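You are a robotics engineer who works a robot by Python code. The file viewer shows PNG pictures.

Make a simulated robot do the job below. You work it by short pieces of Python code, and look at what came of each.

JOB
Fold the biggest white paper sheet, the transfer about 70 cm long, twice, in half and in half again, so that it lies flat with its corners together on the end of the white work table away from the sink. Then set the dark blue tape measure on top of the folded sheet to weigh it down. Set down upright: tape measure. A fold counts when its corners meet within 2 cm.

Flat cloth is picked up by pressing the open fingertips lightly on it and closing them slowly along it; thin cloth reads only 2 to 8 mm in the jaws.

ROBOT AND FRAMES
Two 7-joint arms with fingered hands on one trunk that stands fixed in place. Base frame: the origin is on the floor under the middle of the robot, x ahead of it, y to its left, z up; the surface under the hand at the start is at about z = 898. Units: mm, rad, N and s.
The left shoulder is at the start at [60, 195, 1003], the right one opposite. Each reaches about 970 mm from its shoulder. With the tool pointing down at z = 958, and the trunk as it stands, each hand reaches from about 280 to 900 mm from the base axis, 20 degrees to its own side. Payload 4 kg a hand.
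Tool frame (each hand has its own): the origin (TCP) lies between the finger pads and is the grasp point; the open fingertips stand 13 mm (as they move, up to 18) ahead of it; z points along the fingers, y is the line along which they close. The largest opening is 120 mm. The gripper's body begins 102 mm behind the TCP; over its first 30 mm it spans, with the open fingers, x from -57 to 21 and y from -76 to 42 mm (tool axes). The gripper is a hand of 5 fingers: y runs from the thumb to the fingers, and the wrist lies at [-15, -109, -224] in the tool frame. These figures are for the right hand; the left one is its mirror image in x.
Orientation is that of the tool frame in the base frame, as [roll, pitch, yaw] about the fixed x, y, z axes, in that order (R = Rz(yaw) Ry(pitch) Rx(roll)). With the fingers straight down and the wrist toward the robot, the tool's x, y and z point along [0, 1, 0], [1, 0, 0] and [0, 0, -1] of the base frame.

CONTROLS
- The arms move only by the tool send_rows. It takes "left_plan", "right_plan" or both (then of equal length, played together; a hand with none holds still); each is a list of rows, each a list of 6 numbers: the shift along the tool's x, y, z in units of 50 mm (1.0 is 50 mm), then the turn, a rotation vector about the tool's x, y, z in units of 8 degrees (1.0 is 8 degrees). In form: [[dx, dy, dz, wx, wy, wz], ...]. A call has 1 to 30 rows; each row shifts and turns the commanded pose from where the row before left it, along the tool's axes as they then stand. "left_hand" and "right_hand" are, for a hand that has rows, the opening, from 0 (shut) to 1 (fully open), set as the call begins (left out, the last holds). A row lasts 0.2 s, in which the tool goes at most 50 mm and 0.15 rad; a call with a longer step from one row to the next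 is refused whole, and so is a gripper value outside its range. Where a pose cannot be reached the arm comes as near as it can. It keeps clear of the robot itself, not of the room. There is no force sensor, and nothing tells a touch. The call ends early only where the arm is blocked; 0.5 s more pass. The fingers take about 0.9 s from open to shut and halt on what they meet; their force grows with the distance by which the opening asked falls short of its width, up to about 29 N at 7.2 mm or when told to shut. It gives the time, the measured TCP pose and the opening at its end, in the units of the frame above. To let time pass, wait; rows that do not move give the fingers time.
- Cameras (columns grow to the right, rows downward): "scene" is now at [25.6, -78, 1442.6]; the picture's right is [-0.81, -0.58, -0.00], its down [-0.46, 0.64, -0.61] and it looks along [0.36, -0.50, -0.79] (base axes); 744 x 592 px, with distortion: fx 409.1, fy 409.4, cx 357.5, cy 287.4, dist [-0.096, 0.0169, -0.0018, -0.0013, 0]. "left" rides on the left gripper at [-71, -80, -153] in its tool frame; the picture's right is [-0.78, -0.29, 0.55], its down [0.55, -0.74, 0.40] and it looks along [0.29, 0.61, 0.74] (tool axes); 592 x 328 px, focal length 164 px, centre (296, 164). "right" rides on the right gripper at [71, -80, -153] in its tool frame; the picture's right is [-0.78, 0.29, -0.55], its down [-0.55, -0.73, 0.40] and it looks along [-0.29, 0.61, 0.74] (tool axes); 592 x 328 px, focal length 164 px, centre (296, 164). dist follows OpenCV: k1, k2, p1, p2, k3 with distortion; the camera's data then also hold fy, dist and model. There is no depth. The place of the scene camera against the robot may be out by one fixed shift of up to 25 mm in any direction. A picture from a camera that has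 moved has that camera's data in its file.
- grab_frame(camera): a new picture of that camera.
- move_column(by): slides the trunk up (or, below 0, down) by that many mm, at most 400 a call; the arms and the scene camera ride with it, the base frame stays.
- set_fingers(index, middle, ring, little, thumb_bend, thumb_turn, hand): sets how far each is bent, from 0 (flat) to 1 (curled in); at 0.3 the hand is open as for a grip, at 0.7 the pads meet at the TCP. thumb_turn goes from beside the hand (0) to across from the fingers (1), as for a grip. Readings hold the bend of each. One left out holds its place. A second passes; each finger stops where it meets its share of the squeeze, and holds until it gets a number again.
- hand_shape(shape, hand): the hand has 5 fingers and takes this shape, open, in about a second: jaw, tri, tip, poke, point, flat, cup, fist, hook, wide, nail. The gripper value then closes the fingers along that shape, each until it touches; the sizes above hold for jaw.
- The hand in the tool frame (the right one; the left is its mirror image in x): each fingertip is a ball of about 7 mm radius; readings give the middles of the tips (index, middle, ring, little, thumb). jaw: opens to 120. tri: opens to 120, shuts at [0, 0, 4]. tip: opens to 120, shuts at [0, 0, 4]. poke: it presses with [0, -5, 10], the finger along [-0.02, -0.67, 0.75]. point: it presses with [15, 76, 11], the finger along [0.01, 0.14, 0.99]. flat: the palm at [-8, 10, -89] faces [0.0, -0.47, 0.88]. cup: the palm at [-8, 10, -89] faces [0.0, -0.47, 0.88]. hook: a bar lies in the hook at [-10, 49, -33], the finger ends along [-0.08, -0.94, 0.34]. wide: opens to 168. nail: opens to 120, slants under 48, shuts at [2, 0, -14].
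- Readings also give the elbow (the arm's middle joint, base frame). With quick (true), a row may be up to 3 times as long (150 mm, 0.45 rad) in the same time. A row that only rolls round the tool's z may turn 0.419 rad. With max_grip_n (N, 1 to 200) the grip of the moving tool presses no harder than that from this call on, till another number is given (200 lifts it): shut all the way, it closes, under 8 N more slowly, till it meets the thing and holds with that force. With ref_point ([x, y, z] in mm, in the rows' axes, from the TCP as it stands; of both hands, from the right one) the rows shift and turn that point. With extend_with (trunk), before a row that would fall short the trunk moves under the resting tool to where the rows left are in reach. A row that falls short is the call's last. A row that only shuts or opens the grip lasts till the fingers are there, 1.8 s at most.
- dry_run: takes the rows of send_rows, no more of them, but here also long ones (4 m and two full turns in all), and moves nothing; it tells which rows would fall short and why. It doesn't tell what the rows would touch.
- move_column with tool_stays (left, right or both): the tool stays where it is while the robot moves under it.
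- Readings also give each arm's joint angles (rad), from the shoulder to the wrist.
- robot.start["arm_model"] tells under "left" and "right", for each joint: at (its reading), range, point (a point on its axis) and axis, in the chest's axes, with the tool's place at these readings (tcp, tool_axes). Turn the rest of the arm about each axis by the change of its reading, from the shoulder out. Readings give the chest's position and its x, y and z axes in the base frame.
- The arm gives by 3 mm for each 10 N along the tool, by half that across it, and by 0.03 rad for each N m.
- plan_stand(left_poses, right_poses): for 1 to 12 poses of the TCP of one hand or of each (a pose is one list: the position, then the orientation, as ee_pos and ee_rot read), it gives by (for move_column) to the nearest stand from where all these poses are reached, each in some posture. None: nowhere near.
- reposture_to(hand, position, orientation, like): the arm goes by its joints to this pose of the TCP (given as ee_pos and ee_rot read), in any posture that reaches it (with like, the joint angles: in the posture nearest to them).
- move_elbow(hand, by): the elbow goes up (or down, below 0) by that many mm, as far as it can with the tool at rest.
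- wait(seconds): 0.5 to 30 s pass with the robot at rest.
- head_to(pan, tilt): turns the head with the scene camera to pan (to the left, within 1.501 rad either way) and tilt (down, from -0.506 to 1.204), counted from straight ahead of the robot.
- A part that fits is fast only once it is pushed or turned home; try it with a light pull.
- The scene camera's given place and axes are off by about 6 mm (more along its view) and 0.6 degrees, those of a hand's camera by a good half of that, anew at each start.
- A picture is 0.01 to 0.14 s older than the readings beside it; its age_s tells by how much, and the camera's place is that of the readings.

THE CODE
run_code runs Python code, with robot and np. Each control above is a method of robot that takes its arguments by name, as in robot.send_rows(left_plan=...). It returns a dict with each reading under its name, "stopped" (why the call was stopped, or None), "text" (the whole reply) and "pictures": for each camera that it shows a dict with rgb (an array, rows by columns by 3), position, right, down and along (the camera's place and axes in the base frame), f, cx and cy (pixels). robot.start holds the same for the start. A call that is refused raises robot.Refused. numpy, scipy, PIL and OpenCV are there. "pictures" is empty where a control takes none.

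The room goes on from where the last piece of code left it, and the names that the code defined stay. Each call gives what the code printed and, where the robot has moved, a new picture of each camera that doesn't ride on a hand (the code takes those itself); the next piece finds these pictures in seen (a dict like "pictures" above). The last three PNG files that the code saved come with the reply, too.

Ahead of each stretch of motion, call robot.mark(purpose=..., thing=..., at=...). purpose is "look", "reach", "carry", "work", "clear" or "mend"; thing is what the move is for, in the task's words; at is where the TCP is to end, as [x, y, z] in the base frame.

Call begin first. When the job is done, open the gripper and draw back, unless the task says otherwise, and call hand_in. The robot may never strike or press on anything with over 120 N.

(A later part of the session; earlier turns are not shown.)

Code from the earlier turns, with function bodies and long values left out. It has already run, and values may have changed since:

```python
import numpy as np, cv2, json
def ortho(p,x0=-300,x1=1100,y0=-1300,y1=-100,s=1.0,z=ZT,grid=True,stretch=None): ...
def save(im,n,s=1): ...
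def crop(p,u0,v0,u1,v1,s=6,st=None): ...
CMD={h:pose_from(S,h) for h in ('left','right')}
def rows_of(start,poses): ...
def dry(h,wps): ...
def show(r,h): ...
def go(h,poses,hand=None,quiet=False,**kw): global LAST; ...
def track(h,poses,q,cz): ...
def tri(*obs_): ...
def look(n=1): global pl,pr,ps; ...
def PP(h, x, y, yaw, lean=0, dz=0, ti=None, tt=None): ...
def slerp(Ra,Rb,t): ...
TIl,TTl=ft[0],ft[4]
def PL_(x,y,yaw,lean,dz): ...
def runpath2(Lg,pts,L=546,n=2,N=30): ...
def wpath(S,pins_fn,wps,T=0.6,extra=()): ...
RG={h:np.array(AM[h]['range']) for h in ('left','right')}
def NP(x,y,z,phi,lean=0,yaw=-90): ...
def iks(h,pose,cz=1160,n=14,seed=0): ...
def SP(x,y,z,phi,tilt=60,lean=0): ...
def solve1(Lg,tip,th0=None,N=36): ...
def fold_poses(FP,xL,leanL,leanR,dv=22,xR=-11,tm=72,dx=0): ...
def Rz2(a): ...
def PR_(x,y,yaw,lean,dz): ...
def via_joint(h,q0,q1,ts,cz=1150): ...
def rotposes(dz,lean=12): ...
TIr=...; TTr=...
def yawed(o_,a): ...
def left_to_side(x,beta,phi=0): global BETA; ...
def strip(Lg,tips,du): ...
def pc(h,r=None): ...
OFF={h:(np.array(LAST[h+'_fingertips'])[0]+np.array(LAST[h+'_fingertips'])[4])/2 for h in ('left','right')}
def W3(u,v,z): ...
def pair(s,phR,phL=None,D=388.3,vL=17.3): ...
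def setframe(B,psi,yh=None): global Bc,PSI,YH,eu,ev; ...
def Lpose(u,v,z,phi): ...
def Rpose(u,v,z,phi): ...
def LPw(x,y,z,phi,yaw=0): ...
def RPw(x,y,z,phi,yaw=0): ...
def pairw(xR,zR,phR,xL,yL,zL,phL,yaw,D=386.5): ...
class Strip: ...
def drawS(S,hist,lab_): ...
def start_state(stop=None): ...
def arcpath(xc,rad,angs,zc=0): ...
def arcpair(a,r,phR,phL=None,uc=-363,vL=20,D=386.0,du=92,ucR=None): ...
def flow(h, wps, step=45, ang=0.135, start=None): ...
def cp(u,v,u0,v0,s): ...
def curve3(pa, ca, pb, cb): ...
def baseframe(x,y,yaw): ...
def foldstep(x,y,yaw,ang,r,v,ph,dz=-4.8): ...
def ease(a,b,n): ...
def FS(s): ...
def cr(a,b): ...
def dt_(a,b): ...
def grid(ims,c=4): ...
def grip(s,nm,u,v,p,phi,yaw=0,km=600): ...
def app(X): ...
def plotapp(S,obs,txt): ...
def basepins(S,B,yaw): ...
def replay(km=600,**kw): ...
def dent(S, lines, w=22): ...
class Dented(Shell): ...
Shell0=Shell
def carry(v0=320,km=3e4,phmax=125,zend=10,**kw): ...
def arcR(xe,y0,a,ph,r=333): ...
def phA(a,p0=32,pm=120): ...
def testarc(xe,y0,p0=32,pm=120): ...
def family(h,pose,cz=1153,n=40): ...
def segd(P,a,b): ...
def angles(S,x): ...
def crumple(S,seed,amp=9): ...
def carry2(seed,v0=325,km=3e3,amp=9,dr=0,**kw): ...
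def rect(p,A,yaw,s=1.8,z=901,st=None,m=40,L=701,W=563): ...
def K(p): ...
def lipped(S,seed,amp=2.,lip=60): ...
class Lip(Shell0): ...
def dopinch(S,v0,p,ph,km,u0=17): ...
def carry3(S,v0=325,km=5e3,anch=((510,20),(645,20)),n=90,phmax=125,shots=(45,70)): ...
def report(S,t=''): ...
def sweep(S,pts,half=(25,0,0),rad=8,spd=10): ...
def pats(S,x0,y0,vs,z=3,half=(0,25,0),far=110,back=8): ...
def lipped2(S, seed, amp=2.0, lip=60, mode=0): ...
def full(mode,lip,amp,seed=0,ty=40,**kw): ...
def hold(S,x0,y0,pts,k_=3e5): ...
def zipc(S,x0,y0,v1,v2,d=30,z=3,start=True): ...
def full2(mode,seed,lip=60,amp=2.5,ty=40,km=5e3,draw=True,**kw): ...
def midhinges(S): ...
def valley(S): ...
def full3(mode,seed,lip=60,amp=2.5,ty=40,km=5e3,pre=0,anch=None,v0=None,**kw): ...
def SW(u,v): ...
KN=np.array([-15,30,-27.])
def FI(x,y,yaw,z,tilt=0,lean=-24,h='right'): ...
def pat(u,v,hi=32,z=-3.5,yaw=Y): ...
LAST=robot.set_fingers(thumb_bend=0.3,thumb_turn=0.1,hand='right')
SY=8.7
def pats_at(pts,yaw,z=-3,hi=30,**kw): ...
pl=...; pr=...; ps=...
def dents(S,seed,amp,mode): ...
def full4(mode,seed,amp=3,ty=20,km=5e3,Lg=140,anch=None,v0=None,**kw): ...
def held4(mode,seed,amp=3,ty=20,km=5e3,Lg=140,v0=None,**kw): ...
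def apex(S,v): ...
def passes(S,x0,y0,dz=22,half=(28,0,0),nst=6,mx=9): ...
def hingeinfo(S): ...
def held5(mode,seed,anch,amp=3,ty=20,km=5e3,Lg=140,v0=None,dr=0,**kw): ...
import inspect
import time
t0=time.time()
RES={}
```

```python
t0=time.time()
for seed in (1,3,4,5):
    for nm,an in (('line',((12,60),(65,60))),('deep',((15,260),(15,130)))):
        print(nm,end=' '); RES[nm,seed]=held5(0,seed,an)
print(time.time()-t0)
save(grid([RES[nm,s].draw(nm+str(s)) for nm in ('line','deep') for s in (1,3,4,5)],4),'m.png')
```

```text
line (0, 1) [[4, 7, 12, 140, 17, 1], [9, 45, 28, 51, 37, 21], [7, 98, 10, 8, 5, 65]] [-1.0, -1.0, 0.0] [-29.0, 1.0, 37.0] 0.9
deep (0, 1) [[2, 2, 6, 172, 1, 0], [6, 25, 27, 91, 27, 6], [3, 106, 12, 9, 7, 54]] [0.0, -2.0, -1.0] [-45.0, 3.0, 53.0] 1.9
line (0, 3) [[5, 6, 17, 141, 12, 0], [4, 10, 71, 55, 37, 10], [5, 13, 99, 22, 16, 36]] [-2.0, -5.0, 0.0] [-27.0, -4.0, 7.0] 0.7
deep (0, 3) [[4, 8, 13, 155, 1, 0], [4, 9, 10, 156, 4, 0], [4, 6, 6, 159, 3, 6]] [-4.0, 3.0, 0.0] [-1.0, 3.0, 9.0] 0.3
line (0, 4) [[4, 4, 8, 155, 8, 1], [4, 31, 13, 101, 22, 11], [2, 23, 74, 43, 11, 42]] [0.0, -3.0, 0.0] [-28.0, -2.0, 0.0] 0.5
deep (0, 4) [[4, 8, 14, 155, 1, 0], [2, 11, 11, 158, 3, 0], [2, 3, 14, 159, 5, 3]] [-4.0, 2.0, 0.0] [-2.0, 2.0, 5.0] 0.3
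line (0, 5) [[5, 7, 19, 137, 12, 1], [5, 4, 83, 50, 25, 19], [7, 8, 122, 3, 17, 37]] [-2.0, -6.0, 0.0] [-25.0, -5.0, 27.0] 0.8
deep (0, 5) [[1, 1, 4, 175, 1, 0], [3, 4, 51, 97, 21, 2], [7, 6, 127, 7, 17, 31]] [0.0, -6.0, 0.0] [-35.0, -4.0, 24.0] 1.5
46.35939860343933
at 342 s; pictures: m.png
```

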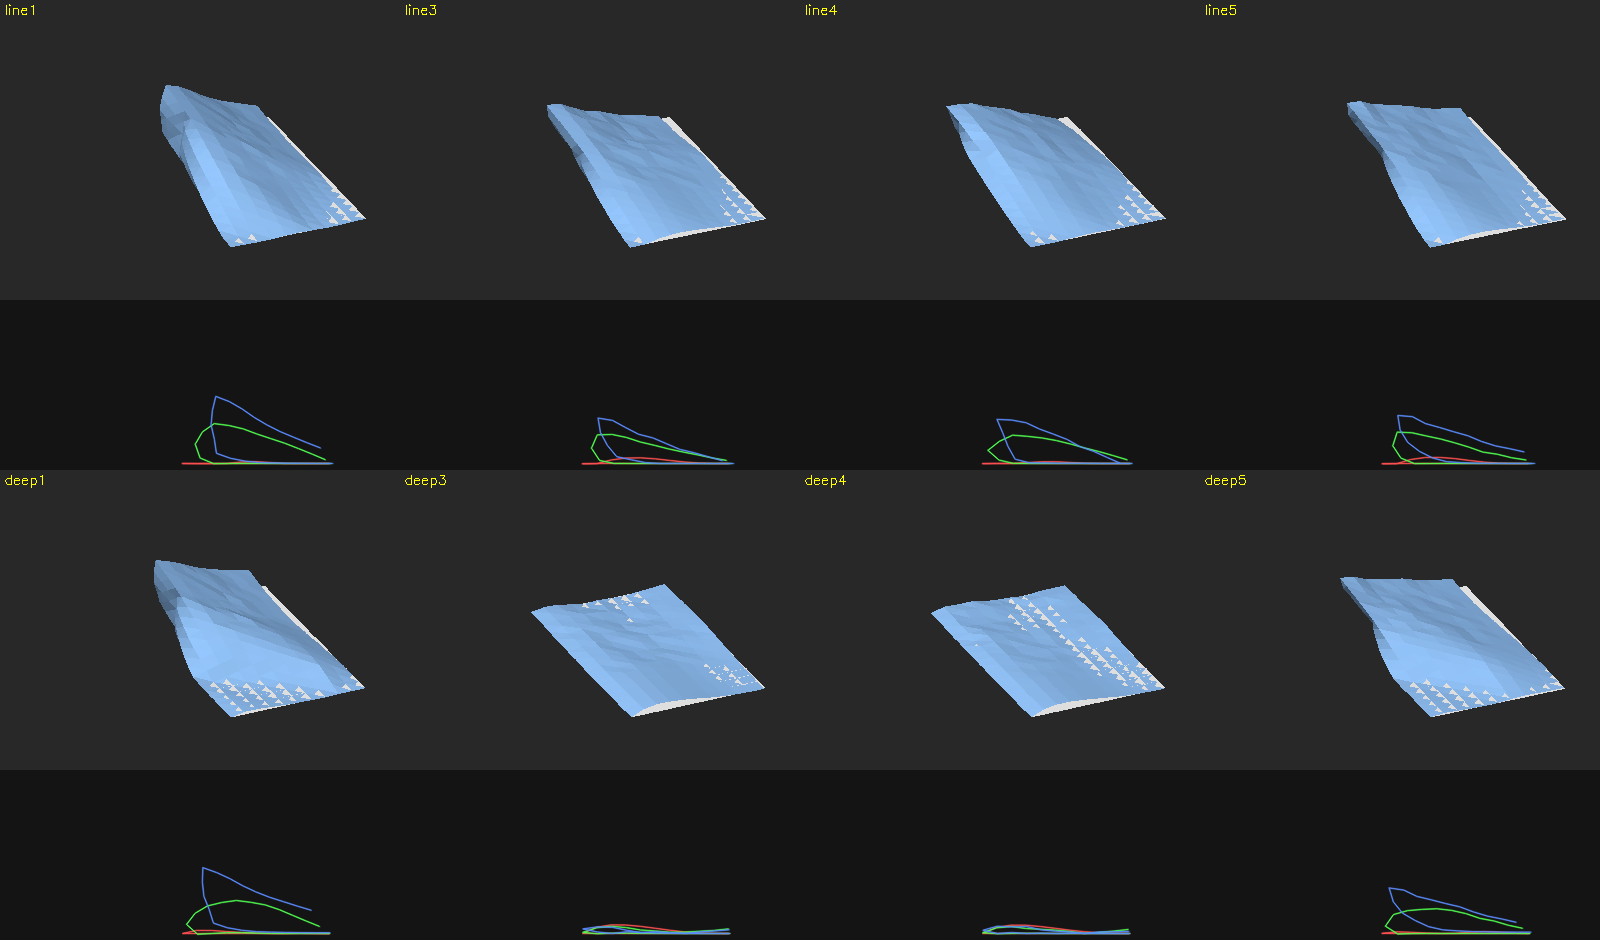

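```python
t0=time.time()
for seed in (1,3,4,5):
    for nm,an in (('line',((12,60),(65,60))),('deep',((15,230),(15,100)))):
        print(nm,end=' '); RES[nm,seed,3]=held5(3,seed,an)
print(time.time()-t0)
save(grid([RES[nm,s,3].draw(nm+str(s)) for nm in ('line','deep') for s in (1,3,4,5)],4),'m.png')
```

```text
line (3, 1) [[4, 44, 59, 76, 13, 4], [3, 8, 157, 9, 6, 11], [8, 15, 152, 9, 3, 0]] [-53.0, -23.0, 92.0] [-73.0, -13.0, 0.0] 4.0
deep (3, 1) [[5, 12, 6, 163, 5, 2], [3, 6, 10, 158, 4, 3], [1, 5, 11, 152, 11, 2]] [-2.0, 2.0, 1.0] [0.0, 3.0, 7.0] 0.2
line (3, 3) [[5, 4, 17, 153, 4, 2], [1, 4, 17, 148, 11, 2], [1, 6, 12, 148, 12, 5]] [-3.0, 3.0, 0.0] [1.0, 4.0, 7.0] 0.5
deep (3, 3) [[5, 4, 18, 156, 2, 2], [1, 4, 16, 155, 6, 2], [1, 5, 11, 153, 10, 1]] [-4.0, 3.0, 1.0] [0.0, 3.0, 7.0] 0.3
line (3, 4) [[4, 9, 13, 153, 2, 4], [2, 6, 16, 147, 12, 2], [2, 6, 12, 147, 12, 5]] [-4.0, 4.0, 1.0] [1.0, 4.0, 6.0] 0.5
deep (3, 4) [[4, 9, 13, 155, 1, 4], [2, 5, 15, 155, 6, 2], [1, 5, 11, 153, 10, 1]] [-4.0, 3.0, 1.0] [-1.0, 3.0, 7.0] 0.2
line (3, 5) [[4, 7, 8, 159, 2, 2], [4, 5, 13, 154, 7, 4], [2, 6, 13, 148, 12, 4]] [-2.0, 2.0, 0.0] [0.0, 2.0, 7.0] 0.4
deep (3, 5) [[4, 7, 8, 162, 1, 1], [5, 4, 12, 159, 6, 3], [1, 5, 11, 154, 10, 1]] [-2.0, 2.0, 0.0] [-1.0, 2.0, 7.0] 0.2
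43.650352239608765
at 342 s; pictures: m.png
```

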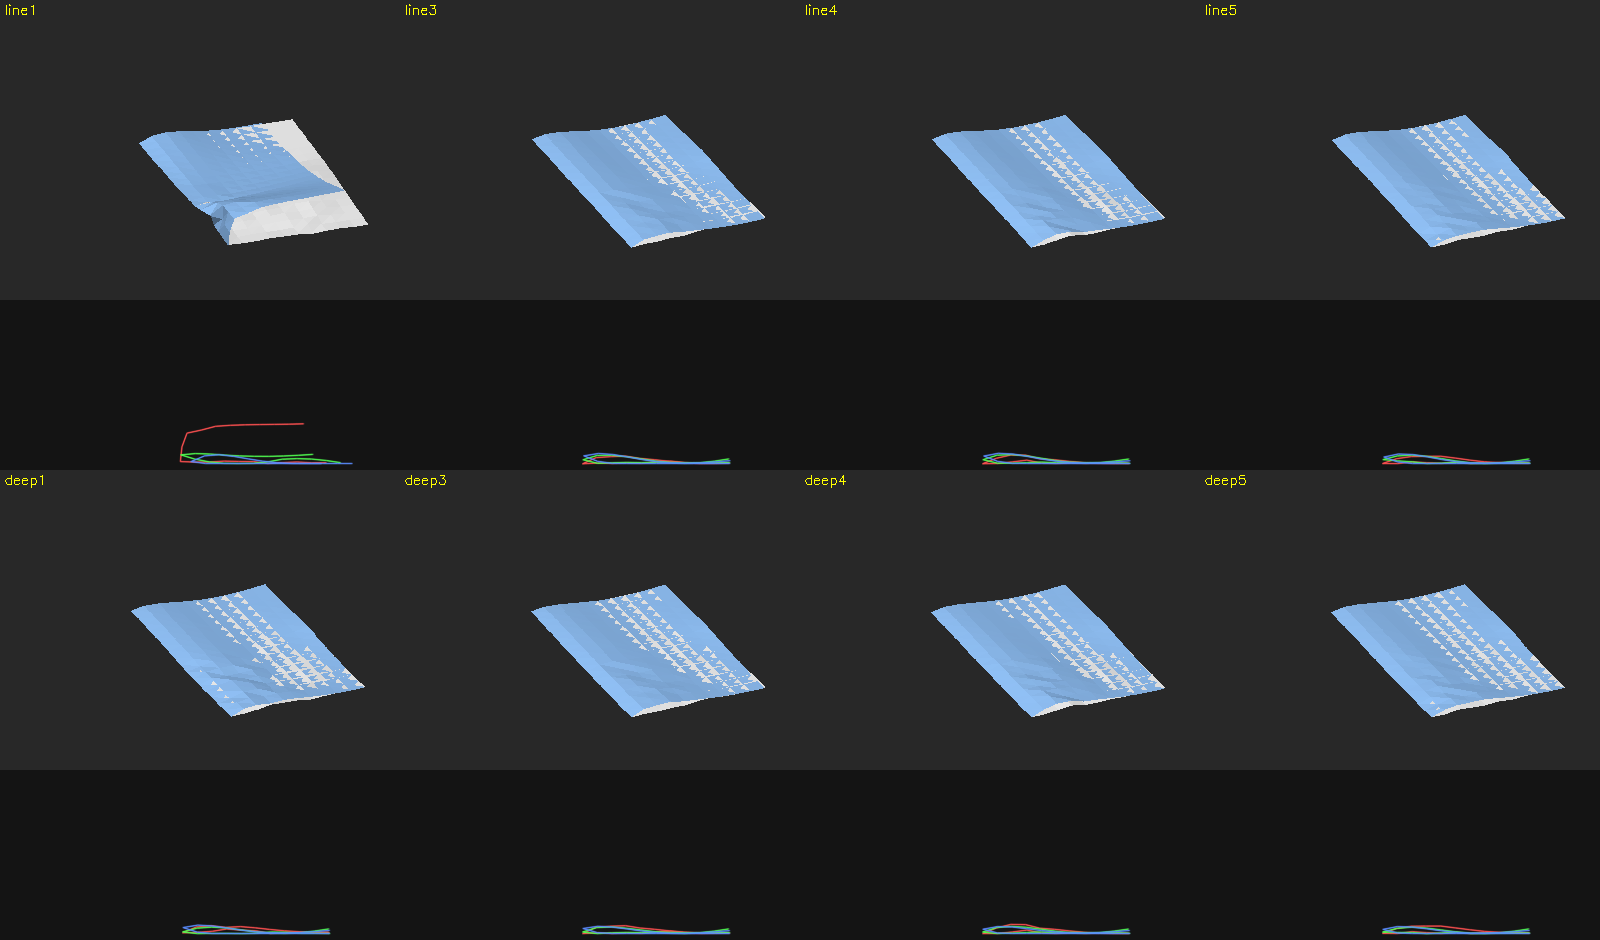

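```python
print(RG)
t0=time.time()
for yaw in range(-200,100,20):
    row=[]
    for lean in (-30,-15,0,15,30):
        s=iks('right',PR_(300,-670,yaw,lean,0),1153,n=6)
        row.append('%.2f'%s[0][0] if s else ' -- ')
    print(yaw,row)
print(time.time()-t0)
```

```text
{'left': array([[-2.2515,  2.2515],
       [-1.4661,  2.0595],
       [-2.5656,  2.5656],
       [ 0.0349,  2.5656],
       [-2.8623,  2.8623],
       [-2.0071,  2.0071],
       [-3.002 ,  3.002 ]]), 'right': array([[-2.2515,  2.2515],
       [-1.4661,  2.0595],
       [-2.5656,  2.5656],
       [ 0.0349,  2.5656],
       [-2.8623,  2.8623],
       [-2.0071,  2.0071],
       [-3.002 ,  3.002 ]])}
-200 ['0.21', '0.17', '0.05', ' -- ', '0.04']
-180 ['0.27', '0.25', '0.58', '0.52', '0.19']
-160 ['0.14', ' -- ', '0.67', '0.76', '0.43']
-140 ['0.08', '0.17', '0.37', '0.94', '0.70']
-120 ['0.18', '0.23', '0.45', '0.65', '0.97']
-100 ['0.12', '0.27', '0.35', '0.49', '0.71']
-80 ['0.56', '0.19', '0.33', '0.39', '0.47']
-60 ['0.71', '0.67', '0.58', '0.36', '0.34']
-40 ['0.88', '0.82', '0.69', '0.61', '0.27']
-20 ['0.88', '0.99', '0.80', '0.67', '0.16']
0 ['0.54', '0.90', '0.94', '0.72', '0.12']
20 ['0.46', '0.51', '0.88', '0.56', '0.57']
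40 ['0.26', '0.42', '0.33', '0.32', '0.66']
60 ['0.05', '0.33', '0.33', '0.24', '0.46']
80 [' -- ', '0.16', '0.33', '0.27', '0.30']
9.900307655334473
at 342 s; pictures: none, as the robot has not moved
```

```python
def flapmax(pose,pts,C,psi,extra=None,W=563):
    p,o=pose; S_=[(p+o@np.array(a),r) for a,r in (extra or [([-71,-80,-153],28),([0,-60,-60],22),([0,60,-60],14),([5,-20,-110],32),([10,-70,-170],42)])]
    wr=pts[5]; el=pts[3]; sh=pts[1]
    S_+=[(wr+(el-wr)*f,55) for f in np.linspace(0,1,6)]+[(el+(sh-el)*f,62) for f in np.linspace(0,1,6)]
    best=(180,-1)
    for i,(q,r) in enumerate(S_):
        d=Rz2(psi).T@(q[:2]-C); v=W/2-d[1]; z=q[2]-899; dist=np.hypot(d[0],z)
        if v<-r-5: continue
        rr=r if v>0 else np.sqrt(max(r*r-(v+5)**2*(v<-5),1))
        if dist<350+rr: best=min(best,(180-np.degrees(np.arctan2(z,d[0])+np.arcsin(min(1,rr/dist))),i))
    return best
t0=time.time()
for psi,C in ((0,(280,-600)),(12,(275,-610)),(22,(265,-615))):
    C=np.array(C,float)
    for dy in (0,20,40):   # thumb swung toward the base side
        row=[]
        for lean in (10,20,30,40):
            idx=C+Rz2(psi)@[15,281.5-235]; yaw=psi-90-dy; mid=idx-67*np.array([np.cos(np.radians(yaw)),np.sin(np.radians(yaw))])
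            P=PL_(*mid,yaw,lean,0); s=iks('left',P,1153,n=6)
            row.append('%.2f/%d(%d)'%(s[0][0],*flapmax(P,s[0][2],C,psi)) if s else ' -- ')
        print(psi,dy,row)
print(time.time()-t0)
```

```text
0 0 ['0.71/71(0)', '0.59/81(0)', '0.46/91(0)', '0.34/100(0)']
0 20 ['0.45/89(0)', '0.19/98(0)', ' -- ', ' -- ']
0 40 [' -- ', ' -- ', ' -- ', ' -- ']
12 0 ['0.76/71(0)', '0.72/81(0)', '0.63/91(0)', '0.63/100(0)']
12 20 ['0.61/89(0)', '0.48/98(0)', '0.34/106(0)', ' -- ']
12 40 ['0.31/102(2)', ' -- ', ' -- ', ' -- ']
22 0 ['0.78/71(0)', '0.77/81(0)', '0.73/91(0)', '0.71/100(0)']
22 20 ['0.72/89(0)', '0.63/98(0)', '0.50/106(0)', '0.38/114(0)']
22 40 ['0.49/102(2)', '0.34/108(2)', ' -- ', ' -- ']
6.9375245571136475
at 342 s; pictures: none, as the robot has not moved
```

```python
def held6(mode,seed,an1,an2,asw=98,amp=3,ty=20,km=5e3,Lg=140,v0=325,dr=0,**kw):
    S=Shell0(A=(0,-310),Lg=Lg,ty=ty,mu=0.3,**kw); L=S.L; x0,y0=S.x[0,:2]; S.kc*=5
    for i,(u,v) in enumerate(an1): S.pin('a%d'%i,L/2+u,v,k=3e5)
    dents(S,seed,amp,mode); R=L/2-17; aend=np.pi-np.arcsin(10/R); p0=S.at(17,v0)-[x0+17,y0-v0,0]; n=60; sw=False; ims=[]; sh=np.zeros(3)
    for k in range(1,n+6):
        a=aend*min(k,n)/n; r=R+dr*np.sin(a); dopinch(S,v0,np.array([x0+L/2-r*np.cos(a),y0-v0,r*np.sin(a)])+p0*max(0,1-k/20)+sh*np.clip((np.degrees(a)-asw)/30,0,1),min(125,32+np.degrees(a)*0.95),km); S.step()
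        if not sw and np.degrees(a)>=asw:
            sw=True; ims.append(S.draw('a')); h1=hingeinfo(S); b0=S.at(L,v0).copy(); c0=S.corners()
            for i in range(len(an1)): del S.pins['a%d'%i]
            for j in range(8): S.step()
            sh=S.at(L,v0)-b0; sh[2]=0; c1=S.corners()
            for i,(u,v) in enumerate(an2): q=S.at(L/2+u,v).copy(); q[2]=0; S.pin('a%d'%i,L/2+u,v,q,k=3e5)
    c=S.corners(); print((seed,ty,Lg),[h[2:5] for h in h1],'slid',(c1-c0)[1:3,:2].tolist(),'end',[h[2:5] for h in hingeinfo(S)],(c[0]-c[1]).tolist(),(c[3]-c[2]).tolist()); S.ims=ims+[S.draw('end')]; return S
t0=time.time(); ims=[]
for seed,ty,Lg in ((1,20,140),(3,20,140),(4,30,140),(5,30,120),(1,40,140),(2,15,140)):
    S=held6(3,seed,((15,235),(50,105)),((130,20),(265,20)),ty=ty,Lg=Lg); ims+=S.ims
print(time.time()-t0); save(grid(ims,4),'m.png')
```

```text
(1, 20, 140) [[9, 56, 8], [12, 59, 5], [16, 55, 7]] slid [[0.0, -1.0], [1.0, 0.0]] end [[7, 149, 10], [13, 147, 10], [13, 145, 13]] [-2.0, 3.0, -1.0] [0.0, 3.0, 7.0]
(3, 20, 140) [[21, 49, 7], [18, 55, 8], [16, 56, 7]] slid [[0.0, 0.0], [1.0, 0.0]] end [[18, 148, 8], [18, 144, 13], [12, 146, 13]] [-3.0, 4.0, 0.0] [1.0, 3.0, 6.0]
(4, 30, 140) [[24, 38, 10], [24, 41, 13], [24, 32, 17]] slid [[-4.0, -4.0], [3.0, -4.0]] end [[24, 97, 28], [26, 94, 28], [23, 92, 23]] [-6.0, 3.0, 0.0] [-6.0, 2.0, 1.0]
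(5, 30, 120) [[22, 48, 7], [21, 48, 10], [24, 38, 14]] slid [[0.0, 0.0], [1.0, 0.0]] end [[18, 135, 17], [20, 134, 19], [20, 130, 19]] [-3.0, 3.0, 0.0] [-1.0, 3.0, 5.0]
(1, 40, 140) [[14, 38, 12], [25, 37, 14], [25, 29, 18]] slid [[-1.0, -1.0], [8.0, 0.0]] end [[17, 65, 24], [36, 44, 29], [30, 34, 33]] [-5.0, 3.0, -2.0] [-10.0, 3.0, 0.0]
(2, 15, 140) [[12, 63, 3], [11, 65, 3], [12, 67, 3]] slid [[0.0, 0.0], [0.0, 0.0]] end [[9, 162, 2], [9, 160, 5], [8, 158, 9]] [-1.0, 2.0, 0.0] [0.0, 2.0, 8.0]
44.973690032958984
at 342 s; pictures: m.png
```

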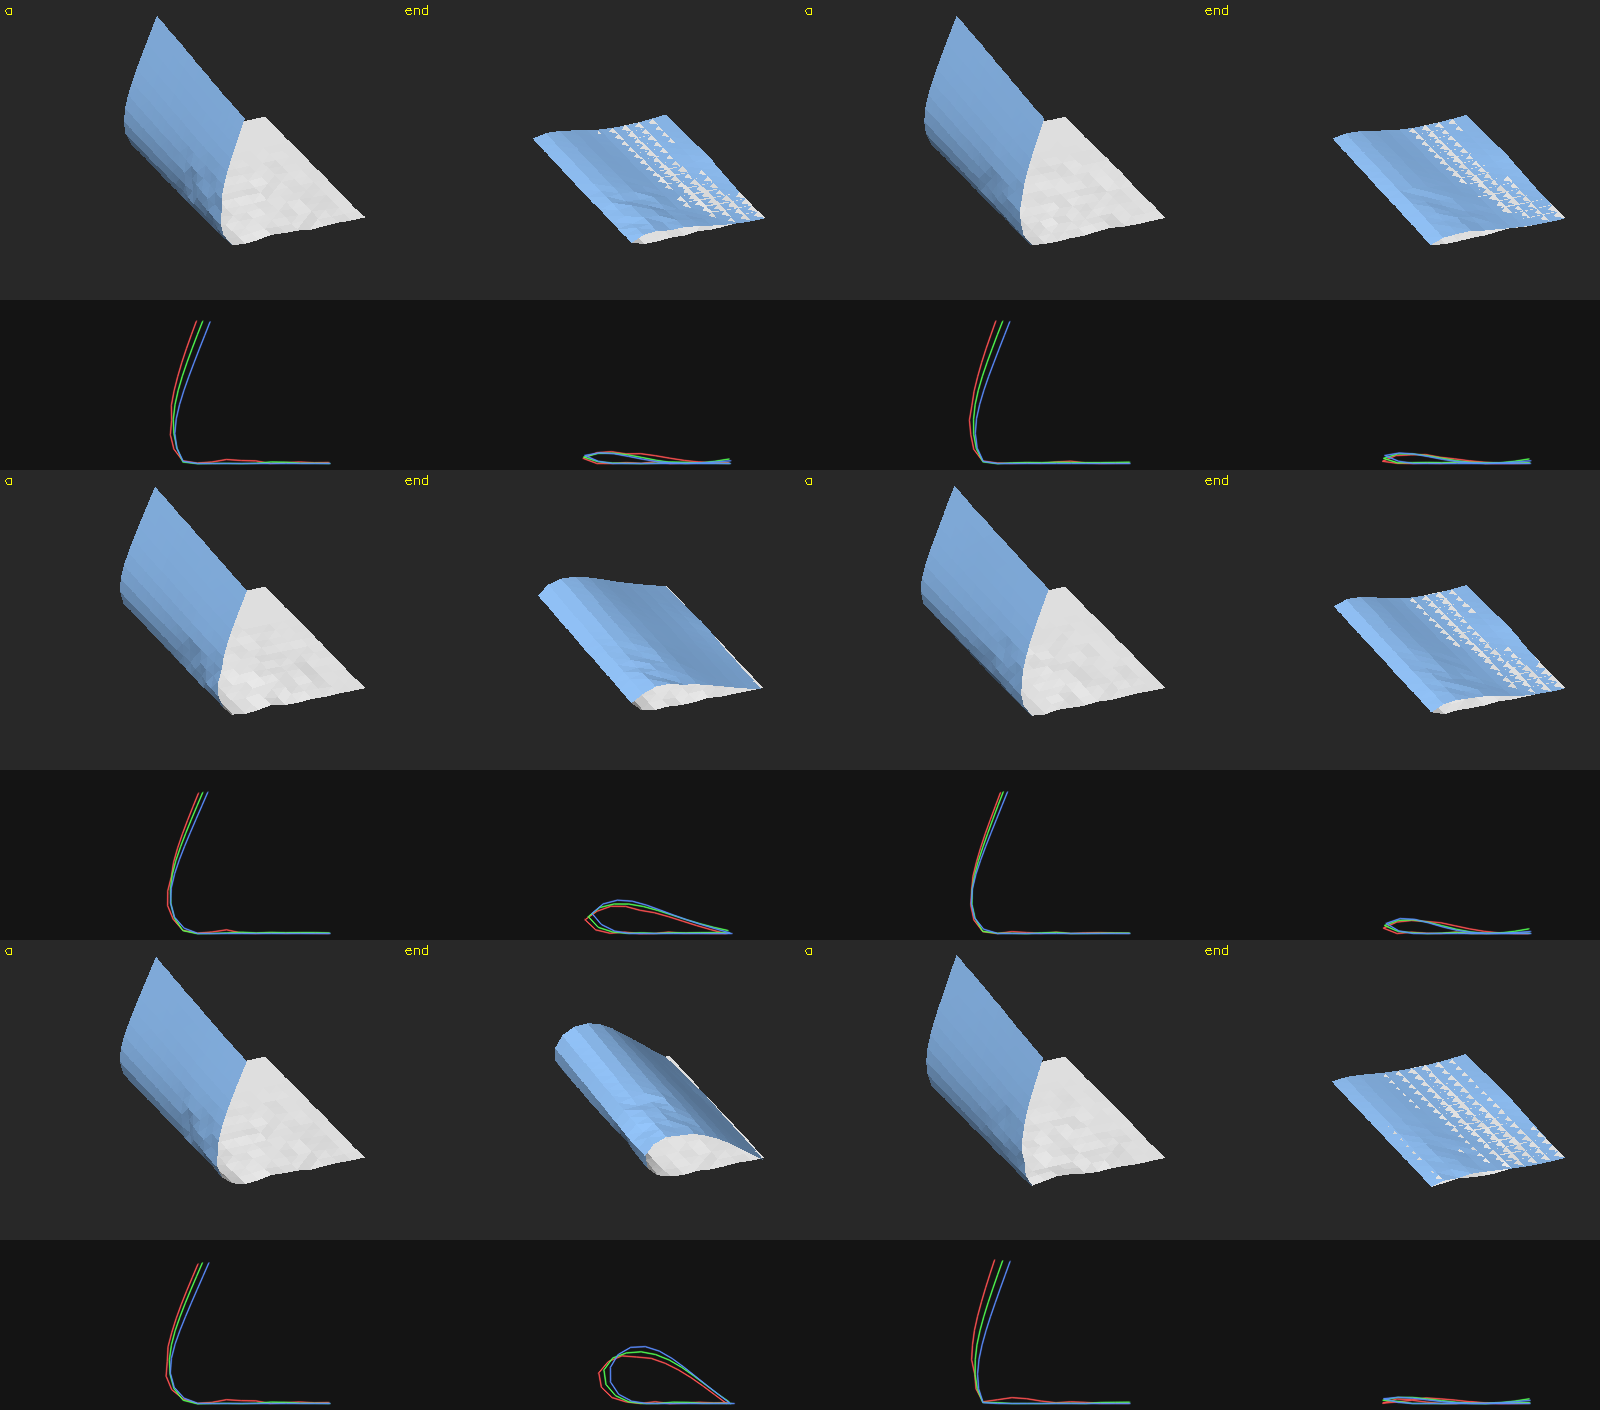

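```python
C0=SW(350.5,281.5); C1=np.array([275.,-632]); PSI=12.; dY=180+PSI-SY; print(C0,dY)
def trap(n,a=4):
    w=np.minimum(1,np.minimum(np.arange(n)+0.7,n-np.arange(n)-0.3)/a); return np.cumsum(w)/w.sum()
def turnP(y0,l0,l1,dz=-3.3,n=30):
    out=[]
    for f in trap(n):
        g=np.clip((f-0.35)/0.65,0,1); g=g*g*(3-2*g); out.append(PR_(*(C0+(C1-C0)*g),y0+dY*f,l0+(l1-l0)*f,dz))
    return out
q0=np.array(LAST['right_joint angles'])
for y0,l0,l1 in ((-150,10,0),(-140,12,-5),(-130,10,-10),(-120,10,-10),(-160,5,5),(-140,0,0),(-150,15,15)):
    P0=flow('right',[PR_(*C0,y0,l0,45),PR_(*C0,y0,l0,0)]); P=turnP(y0,l0,l1)
    tr=track('right',P0+P,q0,1154); m=[np.minimum(q-RG['right'][:,0],RG['right'][:,1]-q).min() for q,e,p in tr]
    print(y0,l0,l1,len(tr),len(P0+P),'min margin %.2f'%min(m),'q start',tr[len(P0)-1][0].round(2) if len(tr)>=len(P0) else None,'q end',tr[-1][0].round(2),tr[-1][2][3].round(),'maxstep %.2f'%max(np.abs(a[0]-b[0]).max() for a,b in zip(tr[:-1],tr[1:])))
```

```text
[ 303.047  -691.2441] 183.3
-150 10 0 41 41 min margin 0.01 q start [-1.7  -0.74 -2.26  1.65 -1.32  1.6   2.49] q end [-1.22 -0.55 -2.49  1.75 -2.85 -0.9   0.93] [   9. -485. 1351.] maxstep 0.38
-140 12 -5 37 40 min margin 0.00 q start [-1.68 -0.72 -2.27  1.71 -1.39  1.55  2.37] q end [-1.31 -0.57 -2.57  1.66 -2.86 -0.99  0.99] [  24. -492. 1343.] maxstep 0.35
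-130 10 -10 34 39 min margin 0.00 q start [-1.63 -0.67 -2.26  1.83 -1.51  1.44  2.32] q end [-1.33 -0.6  -2.57  1.61 -2.86 -1.03  1.08] [  27. -498. 1334.] maxstep 0.32
-120 10 -10 32 38 min margin 0.00 q start [-1.58 -0.63 -2.25  1.92 -1.61  1.35  2.24] q end [-1.36 -0.61 -2.57  1.57 -2.86 -1.06  1.06] [  31. -500. 1331.] maxstep 0.25
-160 5 5 42 42 min margin 0.15 q start [-1.69 -0.74 -2.25  1.65 -1.28  1.62  2.68] q end [-1.06 -0.51 -2.35  1.92 -2.71 -0.66  0.87] [ -13. -468. 1367.] maxstep 0.40
-140 0 0 39 40 min margin 0.00 q start [-1.53 -0.68 -2.15  1.91 -1.56  1.45  2.6 ] q end [-1.32 -0.56 -2.57  1.67 -2.86 -1.01  0.84] [  26. -490. 1347.] maxstep 0.27
-150 15 15 42 42 min margin 0.10 q start [-1.73 -0.78 -2.28  1.56 -1.29  1.67  2.4 ] q end [-0.96 -0.53 -2.27  2.   -2.67 -0.61  0.56] [ -30. -462. 1368.] maxstep 0.36
at 342 s; pictures: none, as the robot has not moved
```

```python
for y0,l0,l1 in ((-150,15,15),(-155,10,10),(-145,15,10),(-160,10,15)):
    W=[PR_(*C0,y0,l0,45),PR_(*C0,y0,l0,0)]+turnP(y0,l0,l1)[1::2]
    print(y0,l0,l1); r=dry('right',W)
print(r.keys())
```

```text
-150 15 15
every row is in reach
right fingertips at the last pose, as now bent (base frame): [[255.0, -619.0, 971.0], [260.0, -632.0, 975.0], [264.0, -643.0, 983.0], [271.0, -652.0, 991.0], [169.0, -570.0, 921.0]]
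-155 10 10
every row is in reach
right fingertips at the last pose, as now bent (base frame): [[259.0, -622.0, 973.0], [263.0, -636.0, 975.0], [267.0, -648.0, 983.0], [273.0, -658.0, 990.0], [175.0, -562.0, 931.0]]
-145 15 10
every row is in reach
right fingertips at the last pose, as now bent (base frame): [[257.0, -625.0, 973.0], [263.0, -638.0, 975.0], [269.0, -650.0, 983.0], [277.0, -658.0, 990.0], [165.0, -581.0, 931.0]]
-160 10 15
every row is in reach
right fingertips at the last pose, as now bent (base frame): [[257.0, -615.0, 971.0], [260.0, -629.0, 975.0], [263.0, -641.0, 983.0], [267.0, -650.0, 991.0], [181.0, -552.0, 921.0]]
dict_keys(['stopped', 'text', 'every row is in reach', 'right fingertips at the last pose, as now bent (base frame)', 'pictures'])
at 342 s; pictures: scene
```

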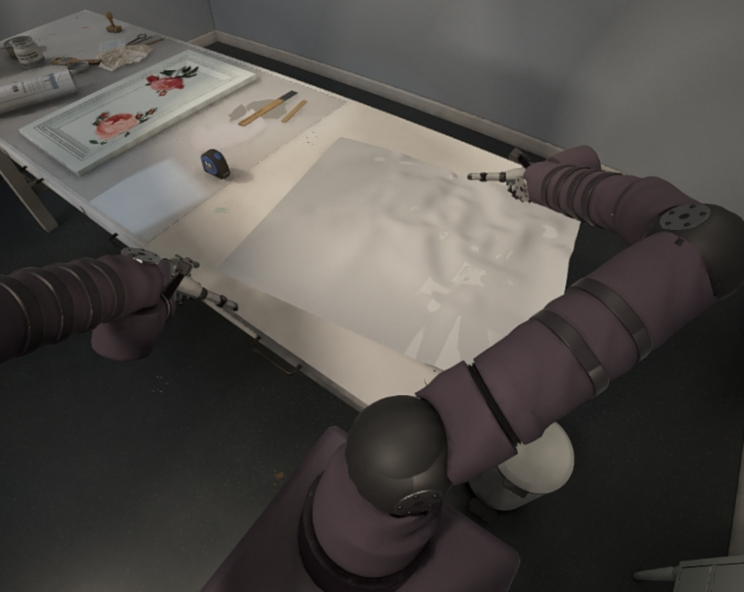

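```python
def CW(C,psi,du,v,W=563): return np.array(C,float)+Rz2(psi)@[du,W/2-v]
def arc(C,psi,v0,a,ph,r=333,W=563,back=0):
    a=np.radians(a); p,o=RPw(*CW(C,psi,-r*np.cos(a),v0,W),r*np.sin(a),ph,psi); return (p-np.r_[Rz2(psi)@[back,0],0],o)
def Lhold(C,psi,du,v,dy,lean,dz,W=563):
    yaw=psi-90-dy; return PL_(*(CW(C,psi,du,v,W)-67*np.array([np.cos(np.radians(yaw)),np.sin(np.radians(yaw))])),yaw,lean,dz)
def dry2(PLs,PRs):
    n=max(len(PLs),len(PRs)); PLs=list(PLs)+[PLs[-1]]*(n-len(PLs)); PRs=list(PRs)+[PRs[-1]]*(n-len(PRs))
    r=robot.dry_run(left_plan=rows_of(CMD['left'],PLs),right_plan=rows_of(CMD['right'],PRs)); print('\n'.join(l for l in r['text'].split('\n') if 'fingertips' not in l)); return r
for psi,C in ((12,(275,-632)),(15,(270,-640)),(8,(280,-622))):
    print('---',psi,C)
    Rr_=[PR_(*C0,-60,10,45),PR_(*C,30,15,45),arc(C,psi,325,0,32,back=42),arc(C,psi,325,0,32)]+[arc(C,psi,325,a,phA(a)) for a in (20,40,60,80,100,100,100,120,140,160,177)]
    H1=Lhold(C,psi,15,235,10,30,0); H2=PL_(*CW(C,psi,197,35),psi,45,0)
    Ll_=[Lhold(C,psi,15,235,10,30,40)]*2+[H1]*7+[PL_(*CW(C,psi,150,80),psi-45,35,50),H2]
    dry2(Ll_,Rr_)
```

```text
--- 12 (275, -632)
every row is in reach
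--- 15 (270, -640)
right hand would fall short: row 14 (row 14: the arm would meet the other arm; short by 38.0 mm and 0.0 rad; another posture of the arm reaches the last pose; with extend_with the robot looks for a place from which the rows are in reach)
--- 8 (280, -622)
every row is in reach
at 342 s; pictures: scene
```

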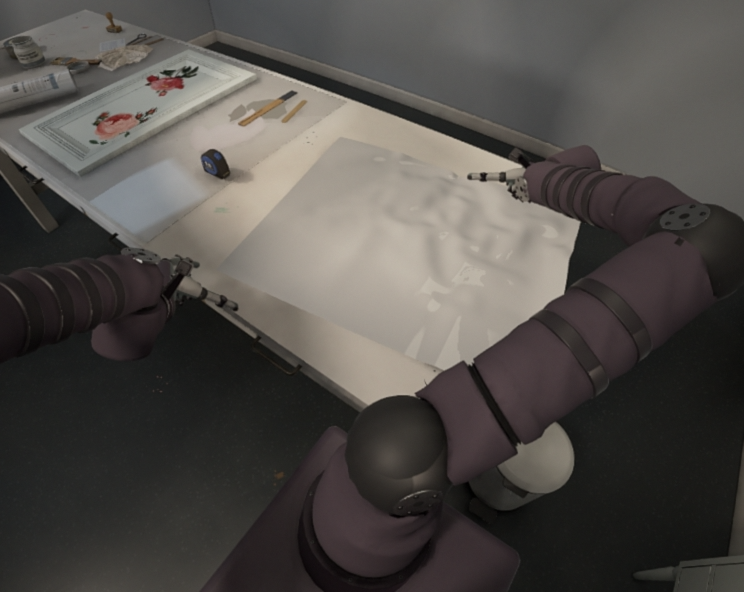

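```python
C1=np.array([278.,-628]); PSI=10.; dY=180+PSI-SY
robot.mark(purpose='reach',thing='white paper sheet',at=[float(C0[0]),float(C0[1]),905.])
LAST=robot.hand_shape(shape='tip',hand='right')
P=flow('right',[PR_(*C0,-150,15,35)])+[PR_(*C0,-150,15,z) for z in (18,6,0,-3.3,-3.3)]
r=go('right',P,hand=1.0,max_grip_n=200); look(2)
```

```text
right t 346.4 pos [304.0, -693.3, 908.0] cmd [ 303.  -691.9  905.5] rot err [ 0.08 -0.19  0.22] w 120.2 stopped None
  bend [0.3, 0.93, 0.95, 0.96, 0.3, 0.97] q [-1.712, -0.785, -2.243, 1.562, -1.297, 1.695, 2.4] elbow [129.5, -517.9, 1280.0] chest z 1150.8
  tips [[(244.8), (-725.2), (904.2)], [(314.3), (-694.1), (964.4)], [(312.0), (-682.1), (977.8)], [(307.1), (-672.8), (989.4)], [(362.3), (-659.8), (905.0)]]
at 347 s; pictures: scene, h.png
```

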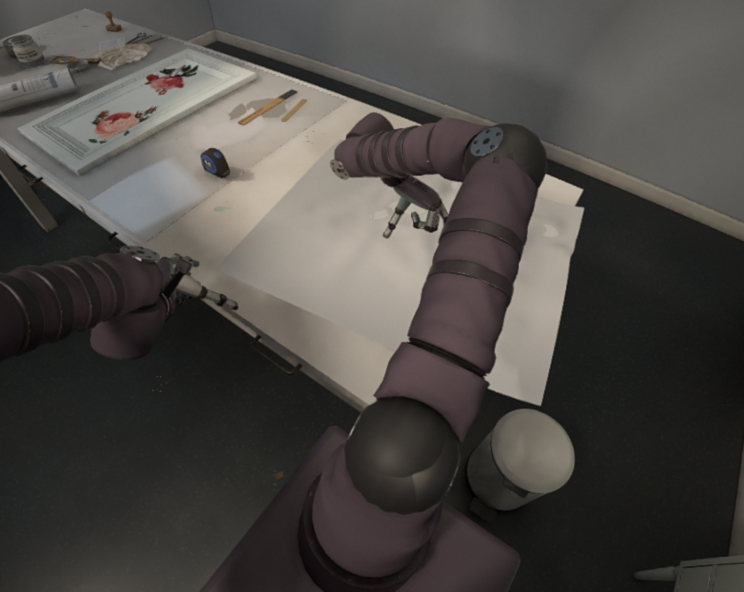

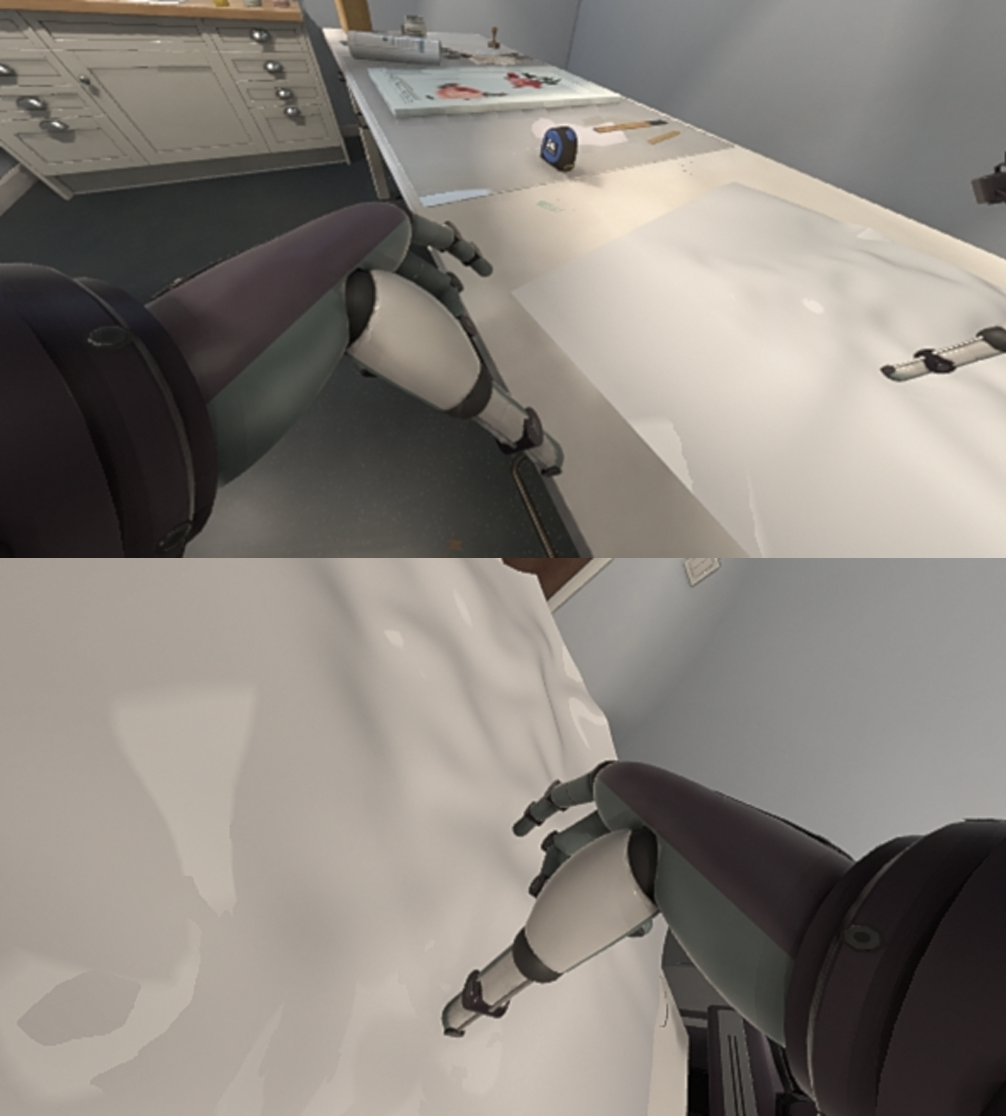

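```python
robot.mark(purpose='work',thing='white paper sheet',at=[float(C1[0]),float(C1[1]),905.])
P=turnP(-150,15,15); print(np.abs(np.array(rows_of(CMD['right'],P))).max(0))
r=go('right',P); look(2); save(ortho(ps,-300,1100,-1300,-100,0.8),'o.png')
```

```text
[0.0858 0.1042 0.0245 0.2221 0.0215 0.8289]
right t 353.3 pos [279.5, -626.9, 907.7] cmd [ 278.  -627.3  905.5] rot err [-0.23  0.03  0.35] w 113.8 stopped None
  bend [0.3, 0.93, 0.95, 0.96, 0.1, 0.97] q [-0.934, -0.499, -2.236, 2.046, -2.609, -0.572, 0.548] elbow [-29.4, -457.5, 1375.5] chest z 1152.4
  tips [[(338.0), (-593.7), (904.3)], [(269.0), (-626.7), (964.0)], [(271.5), (-638.7), (977.4)], [(276.6), (-648.0), (989.0)], [(220.0), (-662.9), (906.5)]]
at 354 s; pictures: scene, h.png, o.png
```

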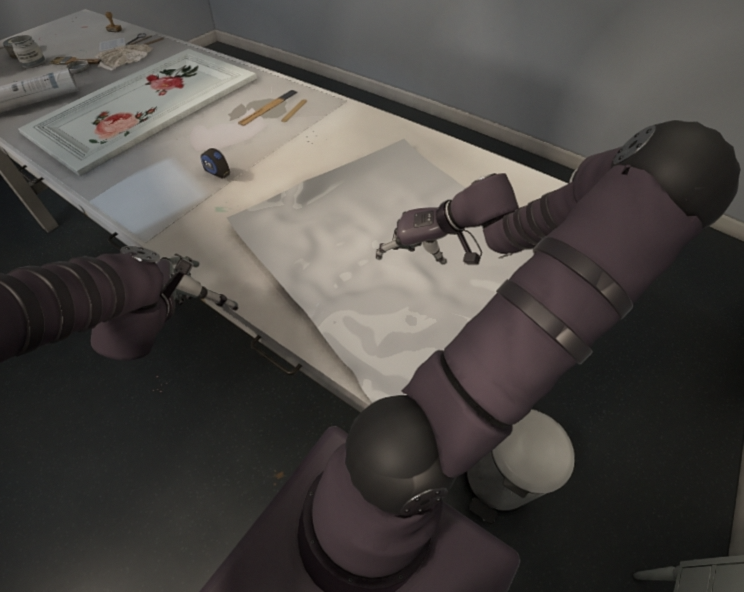

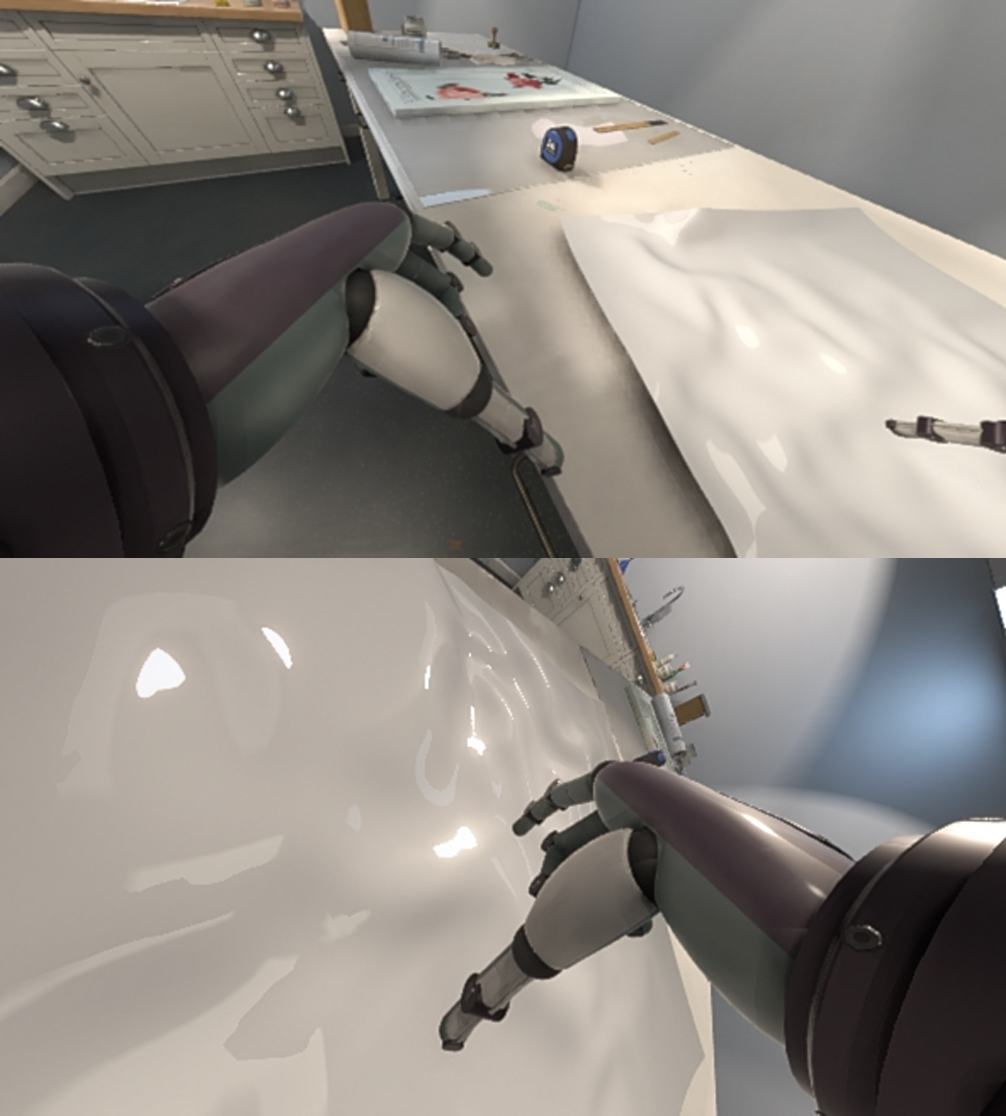

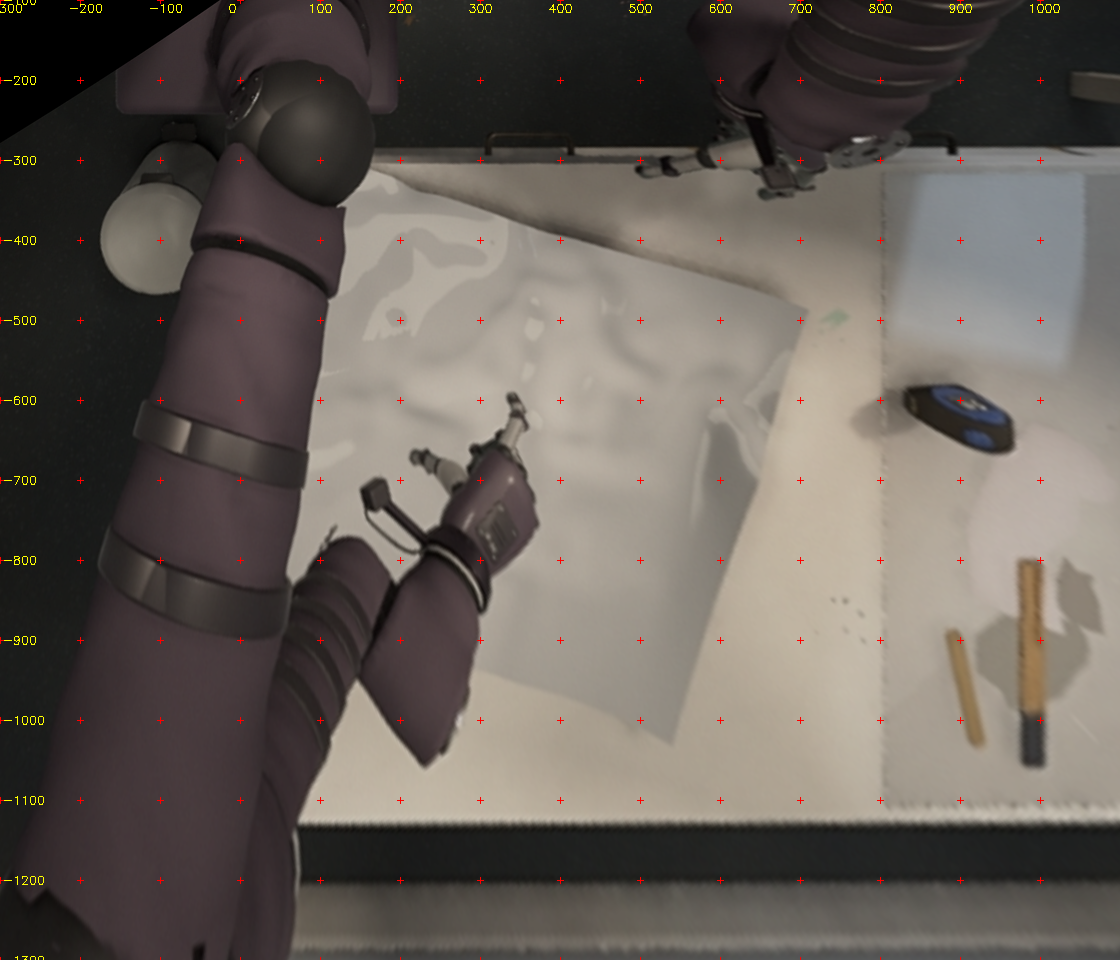

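```python
look(4)
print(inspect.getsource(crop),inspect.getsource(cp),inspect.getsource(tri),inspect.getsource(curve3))
save(cv2.resize(np.clip((ps['rgb'][110:430,200:560].astype(float)-60)*1.7,0,255).astype(np.uint8),None,fx=3.4,fy=3.4,interpolation=cv2.INTER_CUBIC),'s.png')
save(ortho(pl,100,900,-1100,-250,1.2),'o.png')
save(ortho(pr,-250,700,-900,-150,1.1),'o2.png')
```

```text
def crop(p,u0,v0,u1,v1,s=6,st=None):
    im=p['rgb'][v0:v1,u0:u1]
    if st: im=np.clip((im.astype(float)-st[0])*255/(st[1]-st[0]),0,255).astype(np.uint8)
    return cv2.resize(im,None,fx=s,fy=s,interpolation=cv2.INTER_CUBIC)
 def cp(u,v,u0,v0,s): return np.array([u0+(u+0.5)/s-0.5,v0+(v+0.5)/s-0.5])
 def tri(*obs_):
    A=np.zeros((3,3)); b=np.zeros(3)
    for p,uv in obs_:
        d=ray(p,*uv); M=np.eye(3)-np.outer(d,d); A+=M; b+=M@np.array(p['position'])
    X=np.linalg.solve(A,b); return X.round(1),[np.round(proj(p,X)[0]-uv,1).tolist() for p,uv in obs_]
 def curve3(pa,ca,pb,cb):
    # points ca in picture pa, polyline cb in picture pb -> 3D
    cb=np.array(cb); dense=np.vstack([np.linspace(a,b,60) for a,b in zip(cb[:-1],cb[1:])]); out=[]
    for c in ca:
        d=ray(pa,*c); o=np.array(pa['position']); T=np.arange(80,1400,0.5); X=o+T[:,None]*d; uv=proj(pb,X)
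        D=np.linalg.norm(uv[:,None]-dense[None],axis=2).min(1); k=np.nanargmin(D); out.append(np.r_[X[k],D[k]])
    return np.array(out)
at 355 s; pictures: s.png, o.png, o2.png
```

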